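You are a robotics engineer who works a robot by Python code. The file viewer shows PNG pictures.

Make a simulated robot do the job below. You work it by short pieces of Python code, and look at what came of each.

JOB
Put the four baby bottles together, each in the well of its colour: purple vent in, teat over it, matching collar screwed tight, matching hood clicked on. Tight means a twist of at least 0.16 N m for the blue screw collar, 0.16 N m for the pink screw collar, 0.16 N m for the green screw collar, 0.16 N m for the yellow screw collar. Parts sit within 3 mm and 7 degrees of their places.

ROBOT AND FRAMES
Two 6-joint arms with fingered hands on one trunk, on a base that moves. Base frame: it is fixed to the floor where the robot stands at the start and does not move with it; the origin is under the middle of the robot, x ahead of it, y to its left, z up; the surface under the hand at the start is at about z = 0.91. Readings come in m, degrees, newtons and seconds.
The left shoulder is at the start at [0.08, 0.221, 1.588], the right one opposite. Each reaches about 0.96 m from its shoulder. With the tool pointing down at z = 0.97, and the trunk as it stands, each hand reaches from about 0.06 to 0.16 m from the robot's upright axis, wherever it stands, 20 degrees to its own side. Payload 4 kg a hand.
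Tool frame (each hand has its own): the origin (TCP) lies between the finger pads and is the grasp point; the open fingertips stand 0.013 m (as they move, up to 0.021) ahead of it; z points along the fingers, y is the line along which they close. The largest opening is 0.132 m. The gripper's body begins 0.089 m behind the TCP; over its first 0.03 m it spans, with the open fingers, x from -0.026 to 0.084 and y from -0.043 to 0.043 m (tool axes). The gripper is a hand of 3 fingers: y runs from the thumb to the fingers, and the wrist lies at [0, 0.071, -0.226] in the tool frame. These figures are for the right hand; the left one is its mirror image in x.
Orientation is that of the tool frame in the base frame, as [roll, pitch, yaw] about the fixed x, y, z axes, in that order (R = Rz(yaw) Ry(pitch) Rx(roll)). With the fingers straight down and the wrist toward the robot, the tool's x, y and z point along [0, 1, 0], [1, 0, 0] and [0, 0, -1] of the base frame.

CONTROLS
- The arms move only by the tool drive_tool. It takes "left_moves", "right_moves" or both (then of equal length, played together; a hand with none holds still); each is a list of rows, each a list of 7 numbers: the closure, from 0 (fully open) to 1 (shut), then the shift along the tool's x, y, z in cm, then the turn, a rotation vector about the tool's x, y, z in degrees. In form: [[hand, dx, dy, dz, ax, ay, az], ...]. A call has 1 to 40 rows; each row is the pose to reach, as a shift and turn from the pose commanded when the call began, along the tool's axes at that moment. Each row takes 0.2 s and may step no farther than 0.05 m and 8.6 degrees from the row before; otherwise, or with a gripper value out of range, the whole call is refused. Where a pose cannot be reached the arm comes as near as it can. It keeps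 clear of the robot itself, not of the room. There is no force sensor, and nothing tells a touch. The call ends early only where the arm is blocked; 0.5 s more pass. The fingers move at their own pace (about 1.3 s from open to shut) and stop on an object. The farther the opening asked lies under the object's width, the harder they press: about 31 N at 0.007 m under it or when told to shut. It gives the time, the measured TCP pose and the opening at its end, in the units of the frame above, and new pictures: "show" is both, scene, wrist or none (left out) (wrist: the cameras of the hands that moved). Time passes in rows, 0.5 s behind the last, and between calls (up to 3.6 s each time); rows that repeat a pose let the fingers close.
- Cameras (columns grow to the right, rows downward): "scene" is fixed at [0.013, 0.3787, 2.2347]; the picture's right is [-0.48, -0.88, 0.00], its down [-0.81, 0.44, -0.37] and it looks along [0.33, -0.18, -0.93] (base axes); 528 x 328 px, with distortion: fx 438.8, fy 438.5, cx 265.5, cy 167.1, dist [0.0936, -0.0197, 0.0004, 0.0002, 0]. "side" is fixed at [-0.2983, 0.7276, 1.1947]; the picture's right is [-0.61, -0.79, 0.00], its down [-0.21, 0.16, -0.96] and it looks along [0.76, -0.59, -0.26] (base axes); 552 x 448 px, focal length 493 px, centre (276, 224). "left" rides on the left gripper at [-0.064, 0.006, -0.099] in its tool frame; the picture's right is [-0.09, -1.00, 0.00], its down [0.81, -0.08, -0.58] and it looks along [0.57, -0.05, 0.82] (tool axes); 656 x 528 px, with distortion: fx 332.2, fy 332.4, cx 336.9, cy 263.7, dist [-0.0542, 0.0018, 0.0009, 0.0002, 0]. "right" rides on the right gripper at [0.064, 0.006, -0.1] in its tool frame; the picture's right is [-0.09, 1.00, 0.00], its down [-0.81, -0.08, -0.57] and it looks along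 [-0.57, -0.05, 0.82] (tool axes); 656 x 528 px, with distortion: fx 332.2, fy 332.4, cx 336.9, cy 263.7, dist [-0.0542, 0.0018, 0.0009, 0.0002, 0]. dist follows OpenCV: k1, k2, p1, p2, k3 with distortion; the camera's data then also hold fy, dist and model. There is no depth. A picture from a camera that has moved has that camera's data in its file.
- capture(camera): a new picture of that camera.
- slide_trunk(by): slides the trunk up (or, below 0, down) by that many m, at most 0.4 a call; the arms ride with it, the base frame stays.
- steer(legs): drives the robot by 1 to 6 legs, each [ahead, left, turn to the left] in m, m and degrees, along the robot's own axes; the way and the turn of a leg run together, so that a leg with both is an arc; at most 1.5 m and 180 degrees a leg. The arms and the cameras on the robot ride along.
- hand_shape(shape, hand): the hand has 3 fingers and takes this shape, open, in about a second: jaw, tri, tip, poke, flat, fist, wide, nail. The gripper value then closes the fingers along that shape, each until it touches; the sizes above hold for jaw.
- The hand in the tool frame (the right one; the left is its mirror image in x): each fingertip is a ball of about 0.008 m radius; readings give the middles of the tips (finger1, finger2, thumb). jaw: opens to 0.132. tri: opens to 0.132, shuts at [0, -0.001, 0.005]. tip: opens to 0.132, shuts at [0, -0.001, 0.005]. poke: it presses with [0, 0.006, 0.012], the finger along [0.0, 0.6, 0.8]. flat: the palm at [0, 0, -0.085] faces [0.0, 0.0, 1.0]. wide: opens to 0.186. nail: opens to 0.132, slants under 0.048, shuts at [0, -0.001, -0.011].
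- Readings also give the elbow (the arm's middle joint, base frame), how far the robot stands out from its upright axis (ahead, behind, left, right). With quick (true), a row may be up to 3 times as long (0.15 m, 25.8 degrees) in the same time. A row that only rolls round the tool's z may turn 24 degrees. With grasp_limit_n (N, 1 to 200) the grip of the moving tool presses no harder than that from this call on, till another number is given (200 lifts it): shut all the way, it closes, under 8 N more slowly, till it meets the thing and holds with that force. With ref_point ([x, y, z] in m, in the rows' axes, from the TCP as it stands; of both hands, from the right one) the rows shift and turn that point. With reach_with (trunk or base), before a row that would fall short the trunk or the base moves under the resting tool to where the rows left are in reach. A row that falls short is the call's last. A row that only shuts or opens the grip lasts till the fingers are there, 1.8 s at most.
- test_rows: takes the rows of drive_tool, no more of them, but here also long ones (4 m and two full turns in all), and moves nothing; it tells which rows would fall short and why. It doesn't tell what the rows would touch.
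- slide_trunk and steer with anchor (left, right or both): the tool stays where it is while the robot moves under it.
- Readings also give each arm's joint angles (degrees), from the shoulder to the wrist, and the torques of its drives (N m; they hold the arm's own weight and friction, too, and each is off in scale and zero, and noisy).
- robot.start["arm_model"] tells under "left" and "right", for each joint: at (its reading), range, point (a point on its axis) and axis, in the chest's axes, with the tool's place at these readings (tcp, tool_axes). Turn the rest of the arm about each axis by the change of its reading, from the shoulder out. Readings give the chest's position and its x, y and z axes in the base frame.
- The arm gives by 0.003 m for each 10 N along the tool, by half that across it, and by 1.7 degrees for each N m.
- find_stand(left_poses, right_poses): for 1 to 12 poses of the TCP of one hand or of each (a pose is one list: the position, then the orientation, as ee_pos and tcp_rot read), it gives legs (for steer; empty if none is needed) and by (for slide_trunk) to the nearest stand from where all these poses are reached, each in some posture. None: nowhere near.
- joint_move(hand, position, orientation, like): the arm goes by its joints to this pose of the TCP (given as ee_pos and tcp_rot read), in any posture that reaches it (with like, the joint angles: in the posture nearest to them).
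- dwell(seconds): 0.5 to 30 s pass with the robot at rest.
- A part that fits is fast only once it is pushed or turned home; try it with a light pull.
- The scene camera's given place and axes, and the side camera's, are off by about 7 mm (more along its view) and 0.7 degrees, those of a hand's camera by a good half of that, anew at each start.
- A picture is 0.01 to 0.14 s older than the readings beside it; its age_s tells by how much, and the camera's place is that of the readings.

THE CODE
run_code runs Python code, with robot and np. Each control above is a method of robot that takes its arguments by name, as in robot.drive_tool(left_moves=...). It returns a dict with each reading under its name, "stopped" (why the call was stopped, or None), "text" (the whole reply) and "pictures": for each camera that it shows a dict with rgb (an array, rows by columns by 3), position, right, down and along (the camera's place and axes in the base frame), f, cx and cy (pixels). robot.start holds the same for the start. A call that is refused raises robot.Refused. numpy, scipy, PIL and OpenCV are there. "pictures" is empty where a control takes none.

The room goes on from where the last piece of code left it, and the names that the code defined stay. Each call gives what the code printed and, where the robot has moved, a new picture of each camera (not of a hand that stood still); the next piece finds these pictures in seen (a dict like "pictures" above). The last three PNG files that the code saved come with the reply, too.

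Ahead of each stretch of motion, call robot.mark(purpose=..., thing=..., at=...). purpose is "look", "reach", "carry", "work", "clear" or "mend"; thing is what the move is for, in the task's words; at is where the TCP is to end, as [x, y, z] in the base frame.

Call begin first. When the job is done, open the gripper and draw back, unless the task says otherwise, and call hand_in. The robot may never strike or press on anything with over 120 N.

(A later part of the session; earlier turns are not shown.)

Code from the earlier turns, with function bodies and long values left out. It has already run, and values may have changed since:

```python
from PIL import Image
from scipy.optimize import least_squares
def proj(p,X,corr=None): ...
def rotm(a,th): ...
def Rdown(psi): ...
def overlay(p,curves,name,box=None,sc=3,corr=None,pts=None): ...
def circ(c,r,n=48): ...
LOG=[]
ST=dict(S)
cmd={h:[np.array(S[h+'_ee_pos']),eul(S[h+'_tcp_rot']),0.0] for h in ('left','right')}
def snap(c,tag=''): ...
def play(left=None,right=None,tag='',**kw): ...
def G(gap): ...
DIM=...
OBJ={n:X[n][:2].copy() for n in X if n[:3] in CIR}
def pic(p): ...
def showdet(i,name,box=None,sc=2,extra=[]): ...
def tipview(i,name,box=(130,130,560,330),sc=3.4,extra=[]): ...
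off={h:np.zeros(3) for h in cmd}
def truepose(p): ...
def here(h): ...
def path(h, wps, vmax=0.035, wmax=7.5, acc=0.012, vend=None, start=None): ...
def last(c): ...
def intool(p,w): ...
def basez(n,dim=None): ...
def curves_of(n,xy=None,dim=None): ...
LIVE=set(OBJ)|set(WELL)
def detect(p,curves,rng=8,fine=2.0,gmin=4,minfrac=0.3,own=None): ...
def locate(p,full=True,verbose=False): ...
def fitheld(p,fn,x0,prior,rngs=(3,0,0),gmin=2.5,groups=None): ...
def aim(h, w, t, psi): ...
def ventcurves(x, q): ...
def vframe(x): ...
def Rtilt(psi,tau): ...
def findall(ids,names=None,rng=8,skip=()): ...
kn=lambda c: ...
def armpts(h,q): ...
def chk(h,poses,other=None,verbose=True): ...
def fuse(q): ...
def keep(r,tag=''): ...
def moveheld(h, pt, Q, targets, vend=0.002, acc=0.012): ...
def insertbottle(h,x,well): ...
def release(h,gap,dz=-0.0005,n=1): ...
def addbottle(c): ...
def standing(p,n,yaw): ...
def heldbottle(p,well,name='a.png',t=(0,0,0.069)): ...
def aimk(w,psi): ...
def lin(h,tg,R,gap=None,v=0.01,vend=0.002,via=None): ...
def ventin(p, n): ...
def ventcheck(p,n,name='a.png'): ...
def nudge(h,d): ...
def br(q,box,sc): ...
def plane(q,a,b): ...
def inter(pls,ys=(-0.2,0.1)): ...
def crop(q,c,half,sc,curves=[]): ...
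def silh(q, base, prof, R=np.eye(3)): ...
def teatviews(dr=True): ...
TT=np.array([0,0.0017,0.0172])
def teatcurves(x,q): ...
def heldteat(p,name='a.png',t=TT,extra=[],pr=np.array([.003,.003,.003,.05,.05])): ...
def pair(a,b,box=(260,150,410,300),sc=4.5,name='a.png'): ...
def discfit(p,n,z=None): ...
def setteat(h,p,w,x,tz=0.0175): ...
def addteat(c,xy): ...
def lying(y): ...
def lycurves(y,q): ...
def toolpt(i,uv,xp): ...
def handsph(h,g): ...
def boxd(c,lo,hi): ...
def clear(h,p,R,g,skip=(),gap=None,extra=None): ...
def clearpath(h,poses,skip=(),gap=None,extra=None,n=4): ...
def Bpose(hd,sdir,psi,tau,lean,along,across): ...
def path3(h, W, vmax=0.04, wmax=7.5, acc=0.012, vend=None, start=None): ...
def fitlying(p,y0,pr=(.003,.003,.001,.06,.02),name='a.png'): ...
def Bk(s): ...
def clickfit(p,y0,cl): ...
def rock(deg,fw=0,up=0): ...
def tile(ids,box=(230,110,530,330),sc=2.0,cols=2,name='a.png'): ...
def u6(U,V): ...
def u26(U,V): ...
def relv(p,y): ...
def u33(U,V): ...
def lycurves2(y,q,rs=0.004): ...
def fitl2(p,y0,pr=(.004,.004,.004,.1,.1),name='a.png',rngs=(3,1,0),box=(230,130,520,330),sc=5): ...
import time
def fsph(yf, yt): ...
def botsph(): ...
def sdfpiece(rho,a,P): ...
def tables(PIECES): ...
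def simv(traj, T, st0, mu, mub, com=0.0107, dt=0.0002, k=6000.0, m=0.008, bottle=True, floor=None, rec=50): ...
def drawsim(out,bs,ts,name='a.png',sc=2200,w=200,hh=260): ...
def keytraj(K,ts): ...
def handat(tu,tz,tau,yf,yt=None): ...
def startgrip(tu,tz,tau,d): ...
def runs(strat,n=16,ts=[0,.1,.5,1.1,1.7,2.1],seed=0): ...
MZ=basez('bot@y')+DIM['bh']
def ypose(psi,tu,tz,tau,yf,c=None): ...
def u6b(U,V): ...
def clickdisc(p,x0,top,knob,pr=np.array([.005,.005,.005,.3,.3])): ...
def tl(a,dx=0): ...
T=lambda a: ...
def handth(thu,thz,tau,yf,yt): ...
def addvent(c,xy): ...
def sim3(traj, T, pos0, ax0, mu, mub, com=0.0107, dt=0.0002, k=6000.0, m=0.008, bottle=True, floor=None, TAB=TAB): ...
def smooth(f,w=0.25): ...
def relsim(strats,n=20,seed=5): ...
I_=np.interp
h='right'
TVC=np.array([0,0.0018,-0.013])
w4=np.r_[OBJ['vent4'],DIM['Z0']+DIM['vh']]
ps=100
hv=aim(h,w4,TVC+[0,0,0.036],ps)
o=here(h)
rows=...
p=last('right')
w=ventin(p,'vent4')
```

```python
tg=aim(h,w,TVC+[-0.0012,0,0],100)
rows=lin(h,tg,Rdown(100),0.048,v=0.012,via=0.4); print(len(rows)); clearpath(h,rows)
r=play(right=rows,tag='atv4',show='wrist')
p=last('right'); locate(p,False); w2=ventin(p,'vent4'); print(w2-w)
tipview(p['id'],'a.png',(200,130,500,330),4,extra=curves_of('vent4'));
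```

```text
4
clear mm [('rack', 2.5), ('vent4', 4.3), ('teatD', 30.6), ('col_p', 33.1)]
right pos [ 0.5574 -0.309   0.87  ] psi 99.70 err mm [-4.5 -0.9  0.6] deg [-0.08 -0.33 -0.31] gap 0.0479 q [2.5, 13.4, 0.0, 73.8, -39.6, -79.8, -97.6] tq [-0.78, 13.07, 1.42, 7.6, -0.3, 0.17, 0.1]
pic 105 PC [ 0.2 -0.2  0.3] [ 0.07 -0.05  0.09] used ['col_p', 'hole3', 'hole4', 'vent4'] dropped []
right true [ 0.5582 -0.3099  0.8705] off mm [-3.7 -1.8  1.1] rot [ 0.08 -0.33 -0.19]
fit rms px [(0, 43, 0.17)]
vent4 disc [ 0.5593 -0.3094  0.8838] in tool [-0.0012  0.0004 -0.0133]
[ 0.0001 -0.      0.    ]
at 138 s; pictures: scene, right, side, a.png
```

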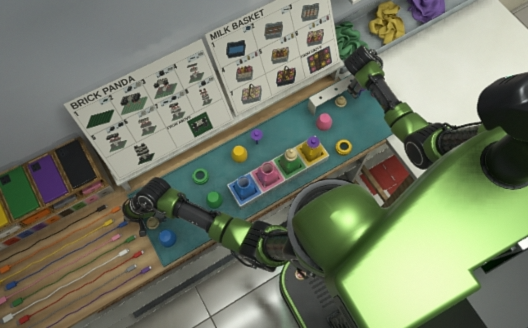

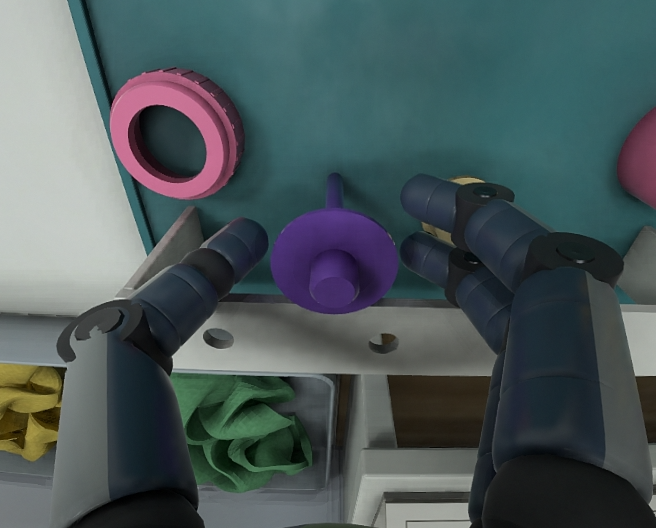

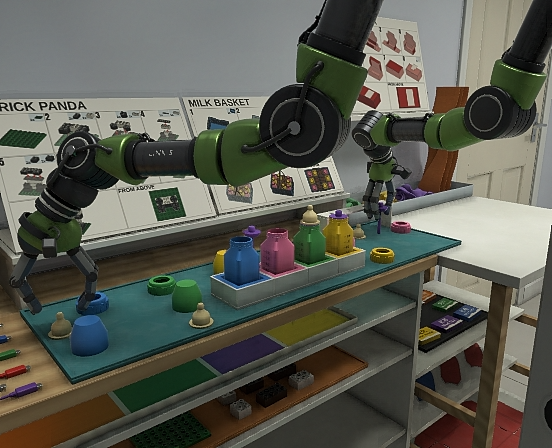

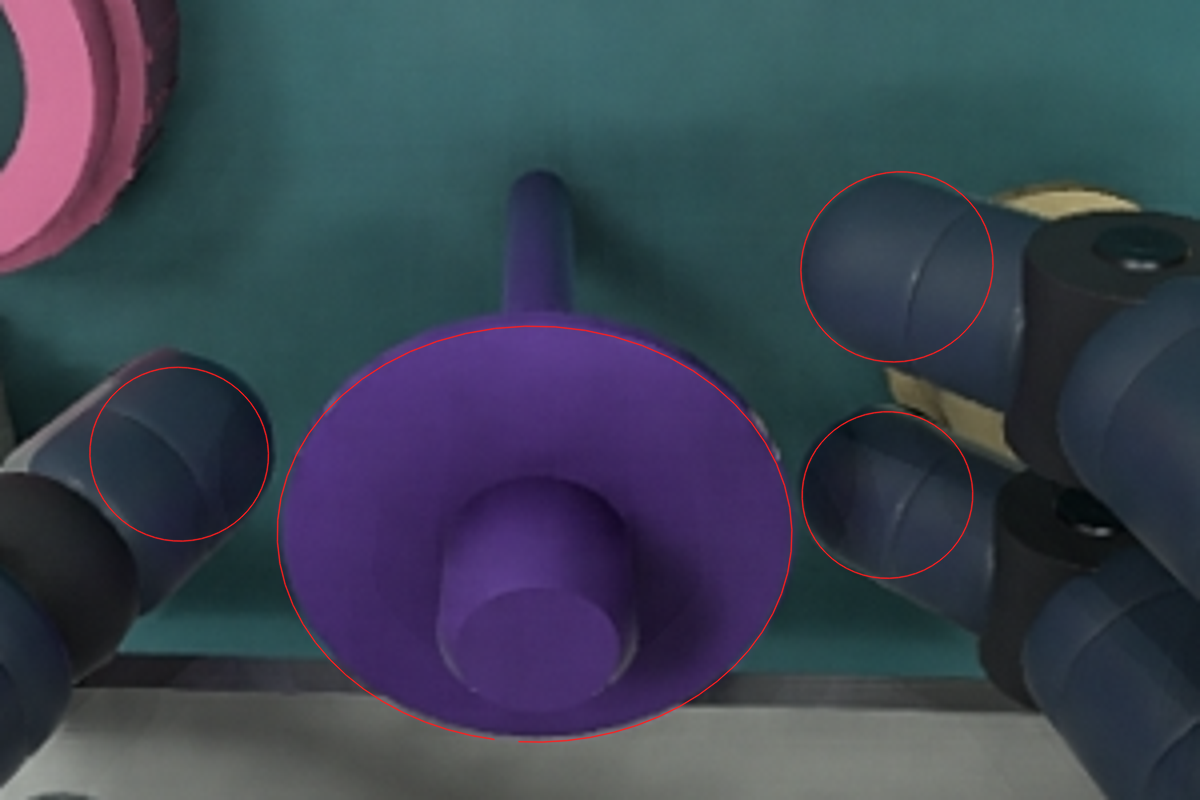

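```python
p0,R0,g0=cmd[h]; p1=p0+R0@[0,-0.0008,0]
rows=[(p1,R0,G(0.036)),(p1,R0,G(0.026)),(p1,R0,G(0.026))]+[(p1+R0@[a,0,-b],R0,G(0.026)) for a,b in ((0,0.003),(0,0.007),(0.0005,0.012),(0.002,0.019),(0.005,0.026),(0.007,0.030))]
robot.mark(purpose='carry',thing='purple vent',at=[float(v) for v in rows[-1][0]+off[h]])
r=play(right=rows,tag='cradle4',show='wrist',grasp_limit_n=5); print(ST['right_fingertips'])
LIVE.discard('vent4'); p=snap('right'); locate(p,False)
def ventc2(x,q):
    cs=ventcurves(x,q); R=vframe(x); T=lambda a:np.array(a)@R.T+x[:3]; c=R.T@(q['position']-x[:3]); n=np.array([-c[1],c[0],0]); n/=np.linalg.norm(n); a0=np.arctan2(c[1],c[0])
    t=a0+np.linspace(1.1,2*np.pi-1.1,50); t2=a0+np.linspace(-1.0,1.0,24)
    return [T(np.c_[DIM['vr']*np.cos(t),DIM['vr']*np.sin(t),0*t]),T(np.c_[DIM['vr']*np.cos(t2),DIM['vr']*np.sin(t2),0*t2-0.002]),T(circ([0,0,0.0123],0.006,30)[:-1])]+[T(s*0.004*n+np.outer(np.linspace(-0.072,-0.048,12),[0,0,1])) for s in (1,-1)]+[T(circ([0,0,-0.075],0.004,16))]
def cradled(p,t=(0,0.0022,-0.008),name='a.png'):
    o,R=truepose(p); x0=np.r_[o+R@t,0,0]
    x,cs,E=fitheld(p,lambda x,q:ventc2(x,q)[:5],x0,np.array([.003,.003,.003,.1,.1]),rngs=(8,3,0),groups=[[0,1],[2],[3,4]],gmin=2)
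    print('disc',x[:3],'tilt',np.round(np.degrees(x[3:5]),2),'in tool',intool(p,x[:3]),'stem tip',x[:3]-0.075*vframe(x)[:,2])
    q=pic(p); q=dict(q,rgb=np.clip((q['rgb']/255.)**0.7*320,0,255).astype(np.uint8)); overlay(q,ventc2(x,q),name,(220,130,460,330),5,None,E); return x
x=cradled(p)
```

```text
right pos [ 0.5517 -0.3124  0.9004] psi 99.70 err mm [-3.5 -2.3  1. ] deg [-0.08 -0.33 -0.31] gap 0.0257 q [2.7, 11.8, 0.0, 81.3, -39.0, -84.1, -101.5] tq [-1.16, 13.23, 1.08, 7.54, -0.39, 0.13, 0.1]
[[0.0118, 0.0207, 0.0061], [-0.0119, 0.0214, 0.0063], [0.0002, -0.0217, 0.0039]]
pic 107 PC [-0.1  1.   0.2] [0.06 0.01 0.01] used ['col_p', 'hole1', 'hole3', 'teatD'] dropped []
right true [ 0.5516 -0.3113  0.9013] off mm [-3.7 -1.2  1.9] rot [ 0.05 -0.3  -0.2 ]
fit rms px [(0, 23, 0.17), (1, 13, 0.18), (2, 26, 0.22), (3, 12, 0.46), (4, 12, 0.66)]
disc [ 0.5521 -0.3087  0.9065] tilt [-1.9   0.26] in tool [-0.0009  0.0025 -0.0052] stem tip [ 0.5517 -0.3112  0.8316]
at 141 s; pictures: scene, right, side, a.png
```

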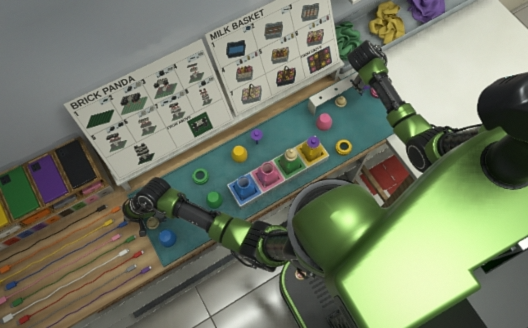

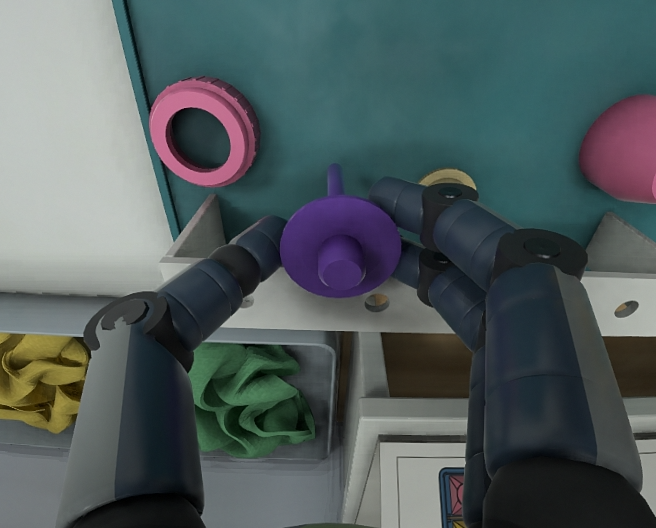

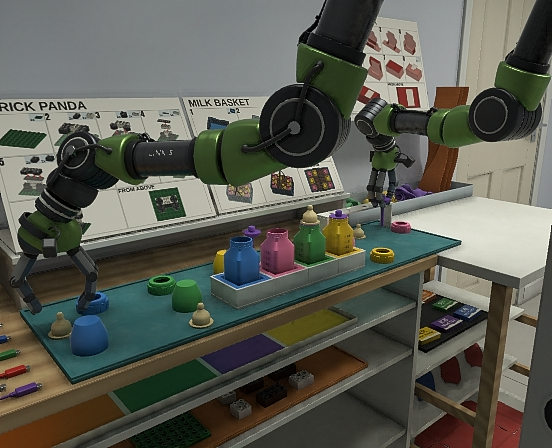

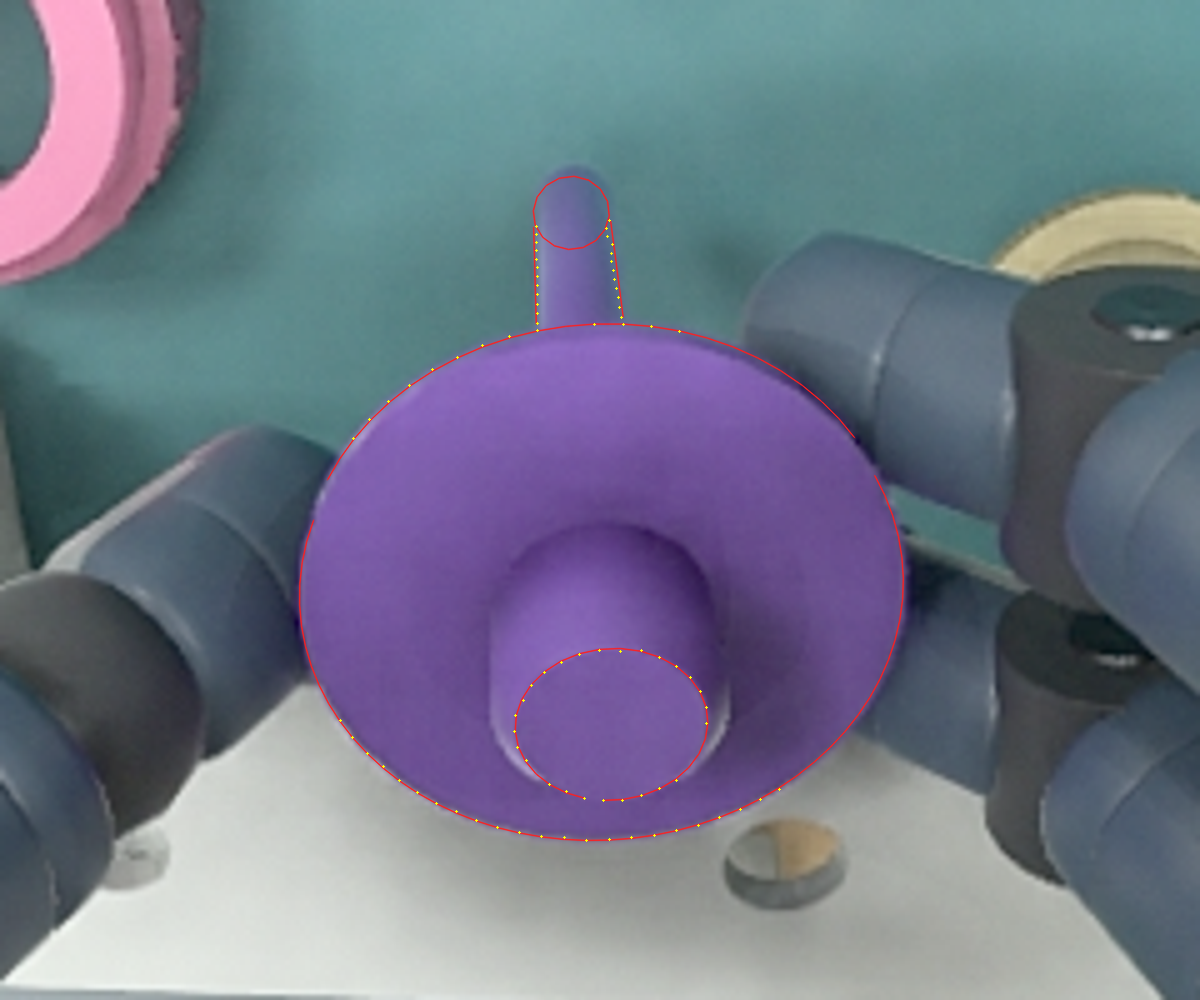

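```python
TV4=intool(p,x[:3]); ventS=np.array([np.r_[TV4+[0,0,a],0.005] for a in np.linspace(0.012,0.073,10)])
wp=np.r_[OBJ['bot@p'],MZ]; PS=140
hv=aim(h,wp+[0,0,0.085],TV4,PS); o=here(h)
rows=path(h,[(np.array([0.525,-0.27,0.965]),102,None,0.05,0.035),(np.array([0.505,0.075,1.005]),130,None,0.06,0.048),(hv,PS,None,0,0.035)],vmax=0.048,acc=0.012)
chk(h,rows+[(hv-off[h]-[0,0,0.065],rows[-1][1],0)]); clearpath(h,rows[1:],extra=ventS)
ok=chk(h,rows)
if ok:
    robot.mark(purpose='carry',thing='purple vent',at=[float(v) for v in hv])
    r=play(right=rows,tag='v4overp',show='wrist')
    p=snap('right'); locate(p,False); x=cradled(p,TV4); print('mouth',wp)
```

```text
right 18 rows; joint margin 11 at 16 arm gap 0.095 q end [-53.  21.   0.  75. -40. -96. -92.]
clear mm [('bot@p', 7.2), ('rack', 21.4), ('mat', 27.2), ('obs@g', 30.9)]
right 17 rows; joint margin 11 at 16 arm gap 0.109 q end [ -53.   21.    0.   84.  -41. -104.  -98.]
right pos [0.4385 0.1402 1.0013] psi 140.20 err mm [-2.9  0.2  0.4] deg [ 0.19 -0.29  0.  ] gap 0.0257 q [-53.2, 20.2, 0.0, 86.2, -41.4, -104.3, -98.3] tq [-1.35, 16.31, 1.26, 6.86, -0.26, 0.27, 0.03]
pic 109 PC [-0.4  0.3 -0.7] [ 0.01 -0.08 -0.04] used ['bot@p', 'col_b', 'col_g', 'teat@g', 'vent2'] dropped []
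right true [0.4377 0.1398 1.0008] off mm [-3.6 -0.2 -0.1] rot [ 0.1  -0.32 -0.03]
fit rms px [(0, 23, 0.09), (1, 10, 0.15), (2, 23, 0.22), (3, 11, 0.31), (4, 8, 0.26)]
disc [0.4363 0.142  1.0063] tilt [-1.35 -1.13] in tool [-0.0009  0.0025 -0.0054] stem tip [0.4378 0.1403 0.9313]
mouth [0.4364 0.1411 0.9231]
at 145 s; pictures: scene, right, side, a.png
```

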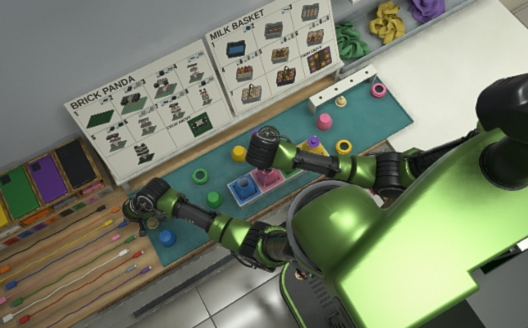

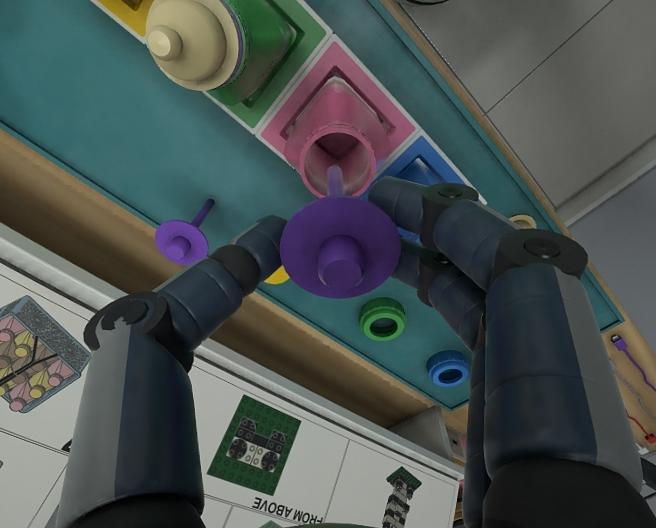

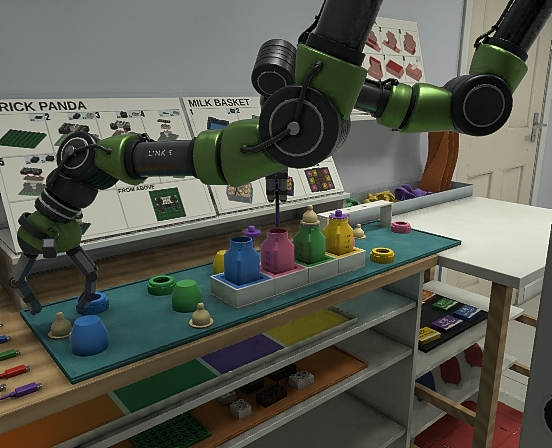

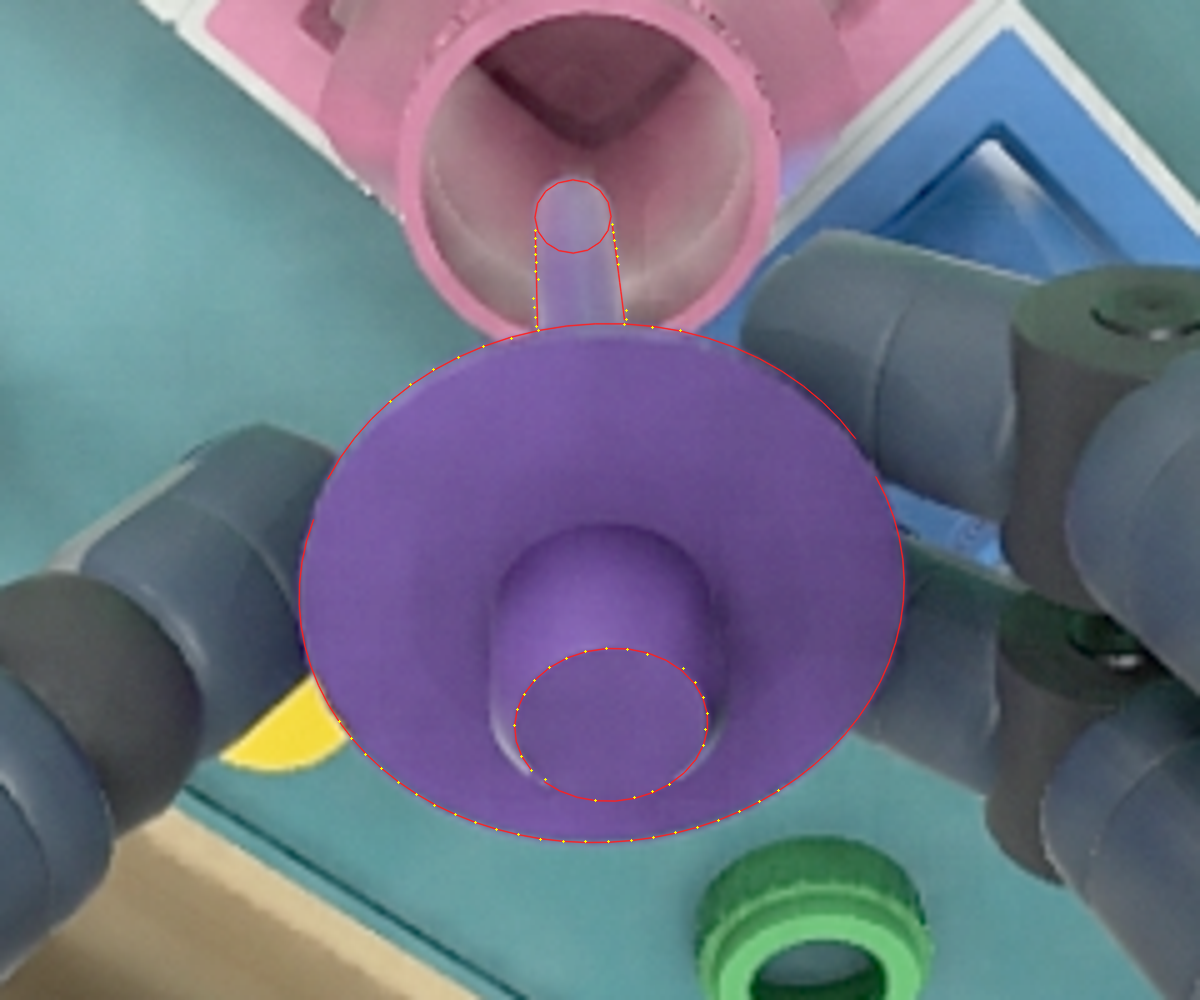

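```python
def mouthfit(p,n):
    d=detect(p,curves_of(n),3,minfrac=0.12,own=n)
    if not d: print('mouth not seen'); return np.r_[OBJ[n],MZ]
    q=pic(p); o=least_squares(lambda y:np.concatenate([((proj(q,curves_of(n,y)[k][I])-E)*N).sum(1) for k,(I,E,N) in enumerate(d) if len(I)]),OBJ[n],x_scale=1e-3,loss='soft_l1',f_scale=0.5)
    print(n,'seen at',o.x,'pts',[len(e[0]) for e in d],'rms',round(float(np.sqrt(np.mean(o.fun**2))),2),'map',OBJ[n]); return np.r_[o.x,MZ]
wp=mouthfit(p,'bot@p')
TR=np.array([-0.0004,0.0015,0.0160])  # mouth centre in the tool frame at the release
tg=aim(h,wp,TR,PS)
rows=lin(h,tg,Rdown(PS),None,v=0.018,via=0.5); print(len(rows))
robot.mark(purpose='carry',thing='purple vent',at=[float(v) for v in tg])
r=play(right=rows,tag='v4inp',show='wrist')
p=snap('right'); LIVE.discard('bot@p'); locate(p,False); LIVE.add('bot@p'); print('mouth in tool',intool(p,wp))
q=pic(p); q=dict(q,rgb=np.clip((q['rgb']/255.)**0.7*320,0,255).astype(np.uint8)); overlay(q,curves_of('bot@p',wp),'a.png',(220,130,460,330),5);
```

```text
bot@p seen at [0.4364 0.1412] pts [52, 39] rms 0.21 map [0.4364 0.1411]
5
right pos [0.4373 0.1395 0.9409] psi 140.10 err mm [-3.6 -0.6  1.7] deg [ 0.08 -0.04  0.07] gap 0.0257 q [-53.2, 19.2, 0.0, 77.5, -40.1, -97.1, -92.0] tq [-0.85, 16.19, 1.32, 7.72, -0.38, 0.11, -0.01]
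pic 111 PC [-0.1 -0.2  0.2] [-0.    0.05 -0.06] used ['col_b', 'col_g', 'hood_y', 'teat@g', 'vent2'] dropped []
right true [0.437  0.1392 0.9414] off mm [-3.9 -0.9  2.2] rot [ 0.05  0.   -0.01]
mouth in tool [-0.0012  0.0017  0.0183]
at 147 s; pictures: scene, right, side, a.png
```

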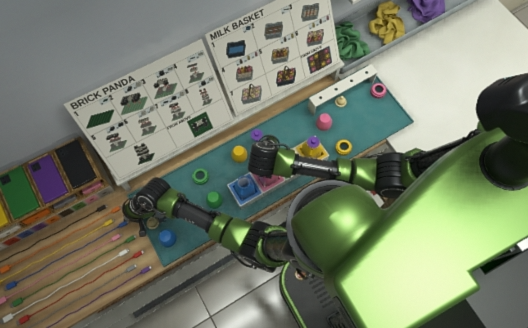

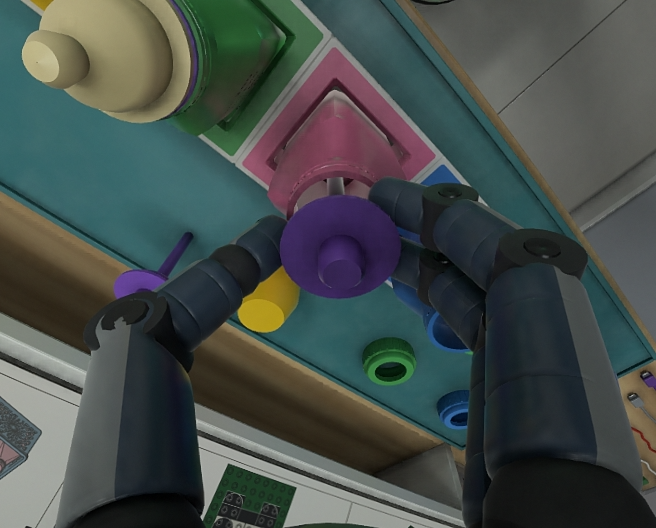

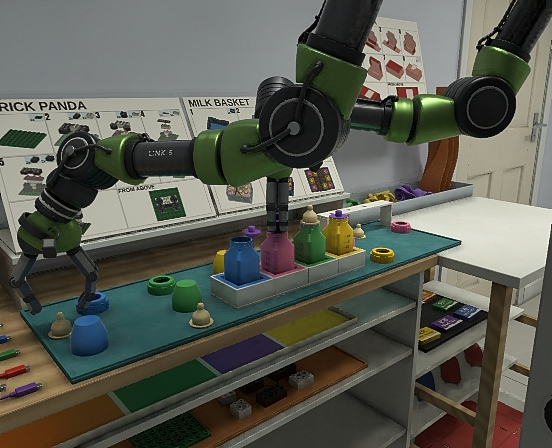

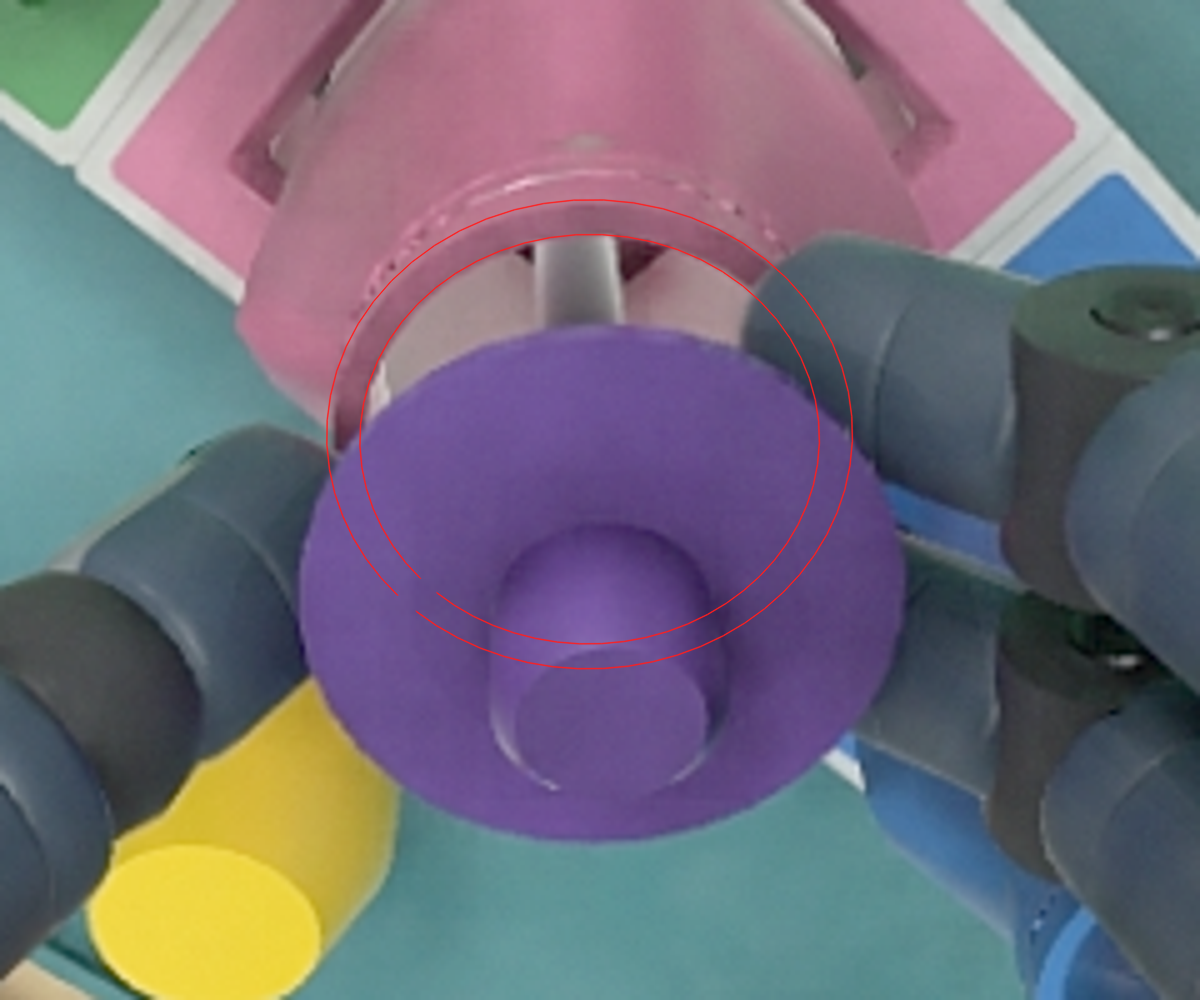

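```python
p0,R0,g0=cmd[h]
rows=[(p0+R0@[-0.0005,0,dz],R0,G(gp)) for dz,gp in ((0.002,0.026),(0.0028,0.032),(0.0035,0.039),(0.004,0.046),(0.004,0.052))]
robot.mark(purpose='clear',thing='purple vent',at=[float(v) for v in rows[-1][0]+off[h]])
r=play(right=rows,tag='v4rel',show='wrist')
def seatcheck(h,c):
    p=snap(h); LIVE.discard('bot@'+c); locate(p,False); c0=np.r_[OBJ['bot@'+c],MZ]
    x,cs,E=fitheld(p,lambda x,q:ventc2(x,q)[:3],np.r_[c0+[0,0,.002],0,0],np.array([.002,.002,.002,.1,.1]),rngs=(4,0),groups=[[0,1],[2]],gmin=2)
    print('disc rel mouth',np.round(1e3*(x[:3]-c0),1),'tilt',np.degrees(x[3:]))
    q=pic(p); q=dict(q,rgb=np.clip((q['rgb']/255.)**0.7*320,0,255).astype(np.uint8)); overlay(q,cs,'a.png',(230,120,440,290),5,None,E)
    s_=snap('side'); Image.fromarray(crop(s_,c0[None],30,10)).save('b.png'); return p,x
p,x=seatcheck(h,'p')
```

```text
right pos [0.438  0.1389 0.9378] psi 140.10 err mm [-3.2 -1.6  2.6] deg [ 0.08 -0.04  0.07] gap 0.0519 q [-53.1, 19.3, 0.0, 76.8, -40.1, -96.7, -91.7] tq [-0.36, 15.69, 2.23, 7.21, -0.37, 0.03, 0.11]
pic 113 PC [ 0.3  0.2 -0.2] [-0.02  0.   -0.08] used ['col_b', 'col_g', 'hood_y', 'teat@g'] dropped []
right true [0.4379 0.1396 0.9385] off mm [-3.4 -0.9  3.3] rot [0.08 0.03 0.  ]
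fit rms px [(0, 45, 0.14), (1, 21, 0.36), (2, 19, 0.43)]
disc rel mouth [0.2 0.3 1.8] tilt [-0.1375  0.0623]
at 148 s; pictures: scene, right, side, a.png, b.png
```

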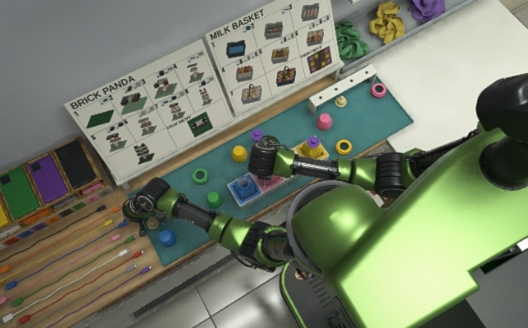

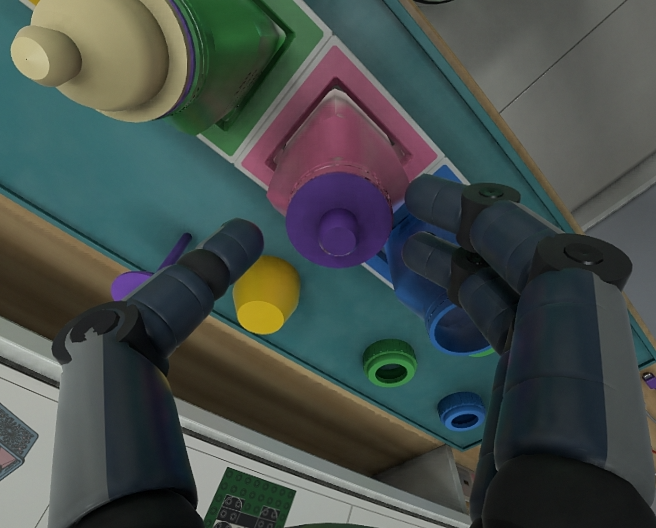

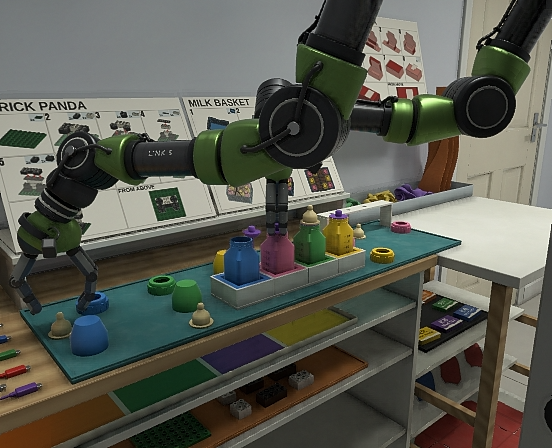

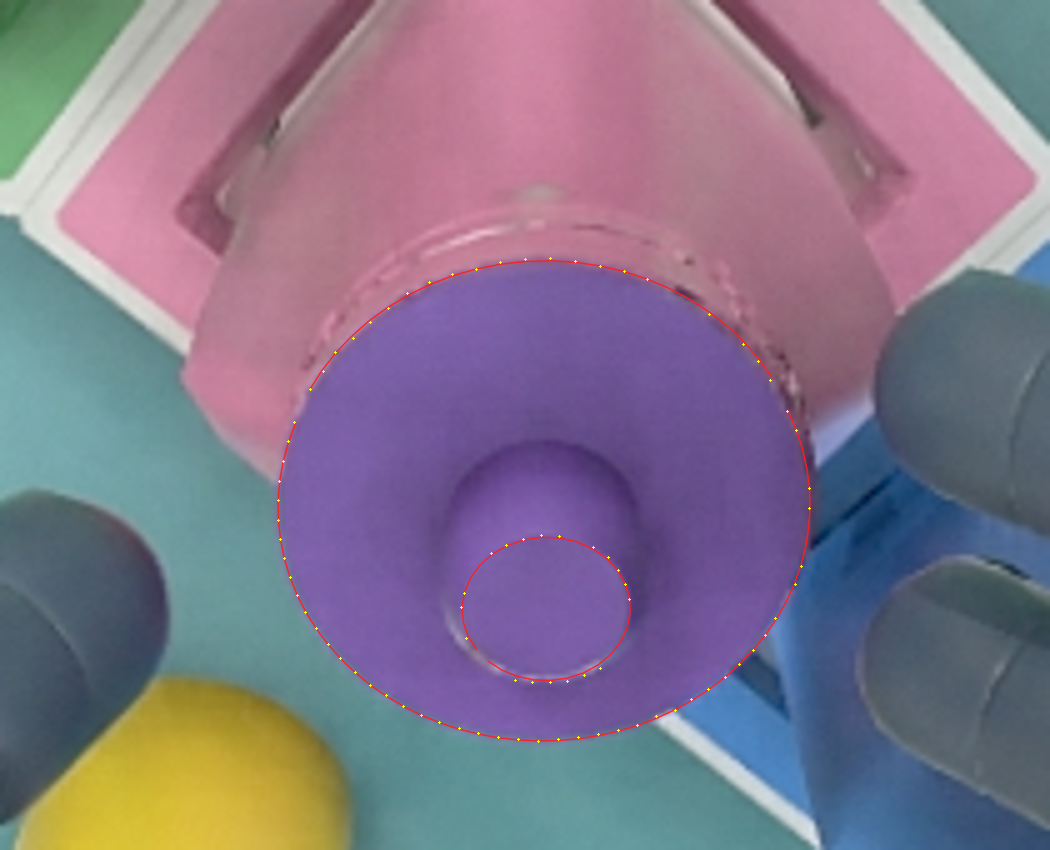

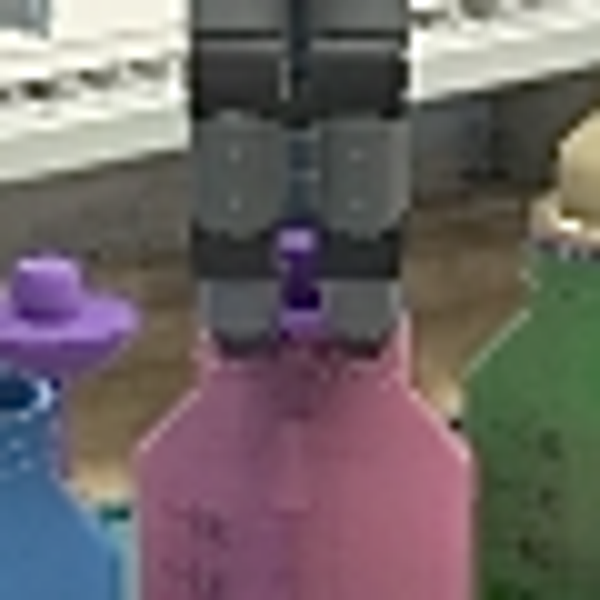

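```python
addvent('p',x)
pl=snap('left'); locate(pl,False)
def teatfit(p,n):
    d=detect(p,curves_of(n),3,minfrac=0.15,own=n); q=pic(p); I,E,N=d[0]
    o=least_squares(lambda y:((proj(q,curves_of(n,y)[0][I])-E)*N).sum(1),OBJ[n],x_scale=1e-3); print(n,'seen at',o.x,'pts',len(I),'rms',round(float(np.sqrt(np.mean(o.fun**2))),2),'map',OBJ[n]); return np.r_[o.x,basez(n)]
wA=teatfit(pl,'teatA'); print('in tool',intool(pl,wA))
def Rlean(psi,tau,lam): return Rtilt(psi,tau)@rotm([0,1,0],np.radians(lam))
wD=np.r_[OBJ['teatD'],DIM['Z0']]
for ps in (88,92,96):
  for lam in (-22,-25,-28):
    R=Rlean(ps,-2,lam); tg=wD+[0,0,0.0155]-R@[0,0.0015,0.005]
    D=clear('right',tg,R,G(0.040)); D2=clear('right',tg,R,G(0.022)); print(ps,lam,np.round(R[:,2],2),[(k,round(1e3*v,1)) for k,v in sorted(D.items(),key=lambda a:a[1])[:3]],round(D2['rack']*1e3,1),[round((tg+R@t)[2]-DIM['Z0'],4) for t in ([.012,.019,.005],[-.012,.019,.005],[0,-.021,.004])])
pq=LOG[104]; overlay(pic(pq),[np.array([[0.5706+0.0345*(-0.122-y),y,z] for y in np.linspace(-0.386,-0.123,20)]) for z in (0.878,0.8822)],'a.png',(150,190,656,330),3);
```

```text
pic 115 PC [-0.8  0.4  0.6] [-0.02 -0.01  0.04] used ['col_b', 'hood_b', 'teatA'] dropped []
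left true [0.4901 0.5443 0.8617] off mm [-2.3 -1.2  1.7] rot [-0.18 -0.17  0.02]
teatA seen at [0.4889 0.5461] pts 51 rms 0.17 map [0.4889 0.5461]
in tool [-0.0022 -0.0016  0.0528]
88 -22 [ 0.38  0.02 -0.93] [('rack', -4.7), ('mat', 3.9), ('teatD', 4.7)] -4.3 [np.float64(0.0116), np.float64(0.0206), np.float64(0.0156)]
88 -25 [ 0.42  0.02 -0.91] [('rack', -2.1), ('mat', 3.4), ('teatD', 4.6)] -1.7 [np.float64(0.011), np.float64(0.0212), np.float64(0.0156)]
88 -28 [ 0.47  0.01 -0.88] [('rack', 0.5), ('mat', 2.8), ('teatD', 4.5)] 0.9 [np.float64(0.0105), np.float64(0.0217), np.float64(0.0156)]
92 -22 [ 0.37  0.05 -0.93] [('rack', -1.5), ('mat', 3.9), ('teatD', 4.7)] -1.5 [np.float64(0.0116), np.float64(0.0206), np.float64(0.0156)]
92 -25 [ 0.42  0.05 -0.91] [('rack', 1.1), ('mat', 3.4), ('teatD', 4.6)] 1.1 [np.float64(0.011), np.float64(0.0212), np.float64(0.0156)]
92 -28 [ 0.47  0.05 -0.88] [('mat', 2.8), ('rack', 3.7), ('teatD', 4.5)] 3.8 [np.float64(0.0105), np.float64(0.0217), np.float64(0.0156)]
96 -22 [ 0.37  0.07 -0.93] [('rack', 1.6), ('mat', 3.9), ('teatD', 4.7)] 1.3 [np.float64(0.0116), np.float64(0.0206), np.float64(0.0156)]
96 -25 [ 0.42  0.08 -0.91] [('mat', 3.4), ('rack', 4.3), ('teatD', 4.6)] 4.0 [np.float64(0.011), np.float64(0.0212), np.float64(0.0156)]
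96 -28 [ 0.46  0.08 -0.88] [('mat', 2.8), ('teatD', 4.5), ('rack', 6.5)] 6.3 [np.float64(0.0105), np.float64(0.0217), np.float64(0.0156)]
at 148 s; pictures: a.png
```

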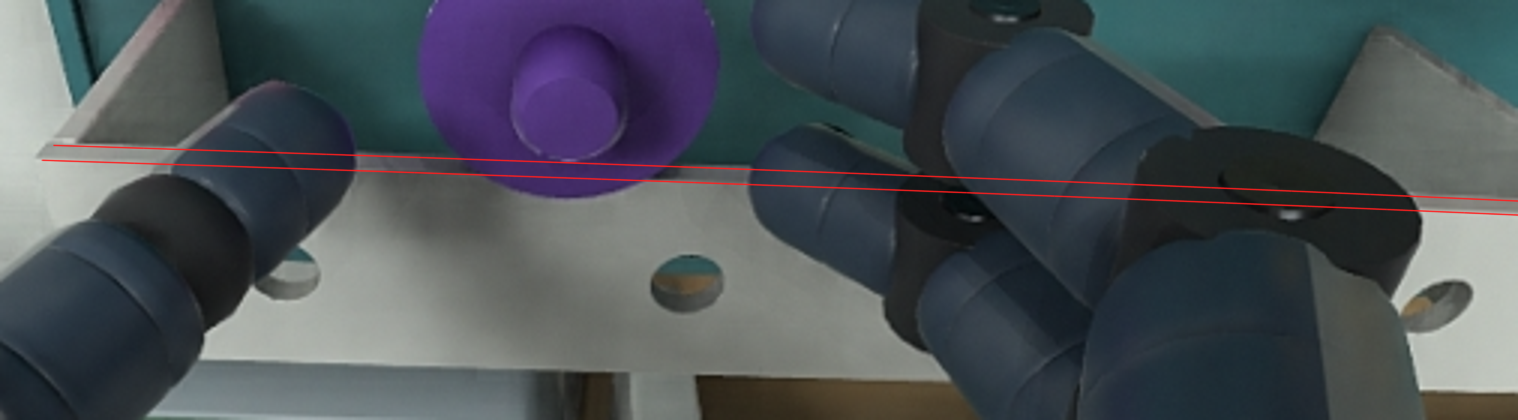

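```python
for ps in (96,98,100,102):
  for lam in (-18,-20,-22):
    R=Rlean(ps,-2,lam); tg=wD+[0,0,0.0150]-R@[0,0.0015,0.005]
    D=clear('right',tg,R,G(0.040)); print(ps,lam,[(k,round(1e3*v,1)) for k,v in sorted(D.items(),key=lambda a:a[1])[:3]])
RD=Rlean(98,-2,-22); tgD=wD+[0,0,0.0150]-RD@[0,0.0015,0.005]; hvD=tgD-RD[:,2]*0.035
o=here('right')
rowsR=path3('right',[(o+[0.003,0,0.055],Rdown(140),G(0.048),0.03,0.03),(np.array([0.50,0.06,0.998]),Rlean(130,0,-4),G(0.044),0.05,0.048),(tgD-RD[:,2]*0.13+[-0.005,0.02,0],RD,G(0.040),0.05,0.048),(hvD,RD,G(0.040),0,0.025)],vmax=0.048)
chk('right',rowsR); clearpath('right',rowsR)
tgA=aim('left',wA,TT,-110); rowsL=lin('left',tgA,Rdown(-110),0.040,v=0.01,via=0.5); print(len(rowsL)); clearpath('left',rowsL)
```

```text
96 -18 [('rack', -1.8), ('mat', 4.2), ('teatD', 4.8)]
96 -20 [('rack', -0.0), ('mat', 3.8), ('teatD', 4.8)]
96 -22 [('rack', 1.7), ('mat', 3.4), ('teatD', 4.7)]
98 -18 [('rack', -0.2), ('mat', 4.2), ('teatD', 4.8)]
98 -20 [('rack', 1.6), ('mat', 3.8), ('teatD', 4.8)]
98 -22 [('rack', 3.3), ('mat', 3.4), ('teatD', 4.7)]
100 -18 [('rack', 0.9), ('mat', 4.2), ('teatD', 4.8)]
100 -20 [('rack', 2.5), ('mat', 3.8), ('teatD', 4.8)]
100 -22 [('mat', 3.4), ('rack', 4.1), ('teatD', 4.7)]
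102 -18 [('rack', -0.6), ('mat', 4.2), ('teatD', 4.8)]
102 -20 [('rack', 1.0), ('mat', 3.8), ('teatD', 4.8)]
102 -22 [('rack', 2.5), ('mat', 3.4), ('teatD', 4.7)]
right 17 rows; joint margin 13 at 2 arm gap 0.097 q end [ -4.   2.   0.  83. -40. -67. -76.]
clear mm [('rack', 4.4), ('obs@p', 10.5), ('vent@p', 11.2), ('teatD', 18.6)]
5
clear mm [('mat', 4.1), ('teatA', 4.8), ('hood_b', 14.1), ('col_b', 39.6)]
at 148 s; pictures: none, as the robot has not moved
```

```python
RD=Rlean(99.5,-2,-22); tgD=wD+[0,0,0.0150]-RD@[0,0.0015,0.005]; hvD=tgD-RD[:,2]*0.035+[-0.003,0,0]
rowsR=path3('right',[(o+[0.003,0,0.055],Rdown(140),G(0.048),0.03,0.03),(np.array([0.50,0.06,0.998]),Rlean(130,0,-4),G(0.044),0.05,0.048),(tgD-RD[:,2]*0.13+[-0.008,0.02,0],RD,G(0.040),0.05,0.048),(hvD,RD,G(0.040),0,0.025)],vmax=0.048)
chk('right',rowsR); clearpath('right',rowsR)
robot.mark(purpose='reach',thing='teat',at=[float(v) for v in tgD])
r=play(left=rowsL,right=rowsR,tag='overtD',show='wrist')
pl=last('left'); locate(pl,False); wA=teatfit(pl,'teatA'); print('in tool',intool(pl,wA))
p=last('right'); locate(p,False); wD=teatfit(p,'teatD'); print('in tool',intool(p,wD))
overlay(pic(p),curves_of('teatD')+[np.array([[0.5706+0.0345*(-0.122-y),y,z] for y in np.linspace(-0.386,-0.123,20)]) for z in (0.878,0.8822)],'a.png',None,2);
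```

```text
right 17 rows; joint margin 13 at 2 arm gap 0.097 q end [ -4.   2.   0.  84. -40. -66. -77.]
clear mm [('rack', 8.0), ('obs@p', 10.5), ('vent@p', 11.2), ('teatD', 19.3)]
left pos [0.491  0.5483 0.8268] psi -110.10 err mm [-0.7 -0.6  2.4] deg [ 0.3  -0.03 -0.08] gap 0.04 q [34.0, 15.2, 0.0, 63.8, -30.5, -48.6, -130.0] tq [-0.13, 11.37, 0.2, 6.69, -0.25, 0.32, -0.15]
right pos [ 0.5556 -0.2465  0.8599] psi 99.65 err mm [-2.7 -1.1  2.3] deg [-0.06 -0.01  0.15] gap 0.0393 q [-3.4, 0.6, 0.0, 85.5, -39.6, -66.3, -78.0] tq [-1.9, 9.63, 1.48, 7.41, -0.3, 0.43, 0.22]
pic 117 PC [-0.3 -0.6  0.5] [-0.05 -0.03 -0.02] used ['col_b', 'hood_b', 'teatA'] dropped []
left true [0.4899 0.5479 0.8264] off mm [-1.8 -1.   2. ] rot [ 0.22 -0.08 -0.14]
teatA seen at [0.4889 0.5461] pts 37 rms 0.17 map [0.4889 0.5461]
in tool [-0.0003  0.0021  0.0175]
pic 116 PC [-1.  -0.6 -0.7] [-0.04  0.04 -0.08] used ['hole2', 'hole3', 'hole4', 'hood_p', 'teatD'] dropped []
right true [ 0.555  -0.2472  0.8598] off mm [-3.3 -1.8  2.2] rot [-0.12  0.07  0.13]
teatD seen at [ 0.5723 -0.241 ] pts 46 rms 0.17 map [ 0.5722 -0.2411]
in tool [0.0023 0.0016 0.054 ]
at 152 s; pictures: scene, right, left, side, a.png
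```

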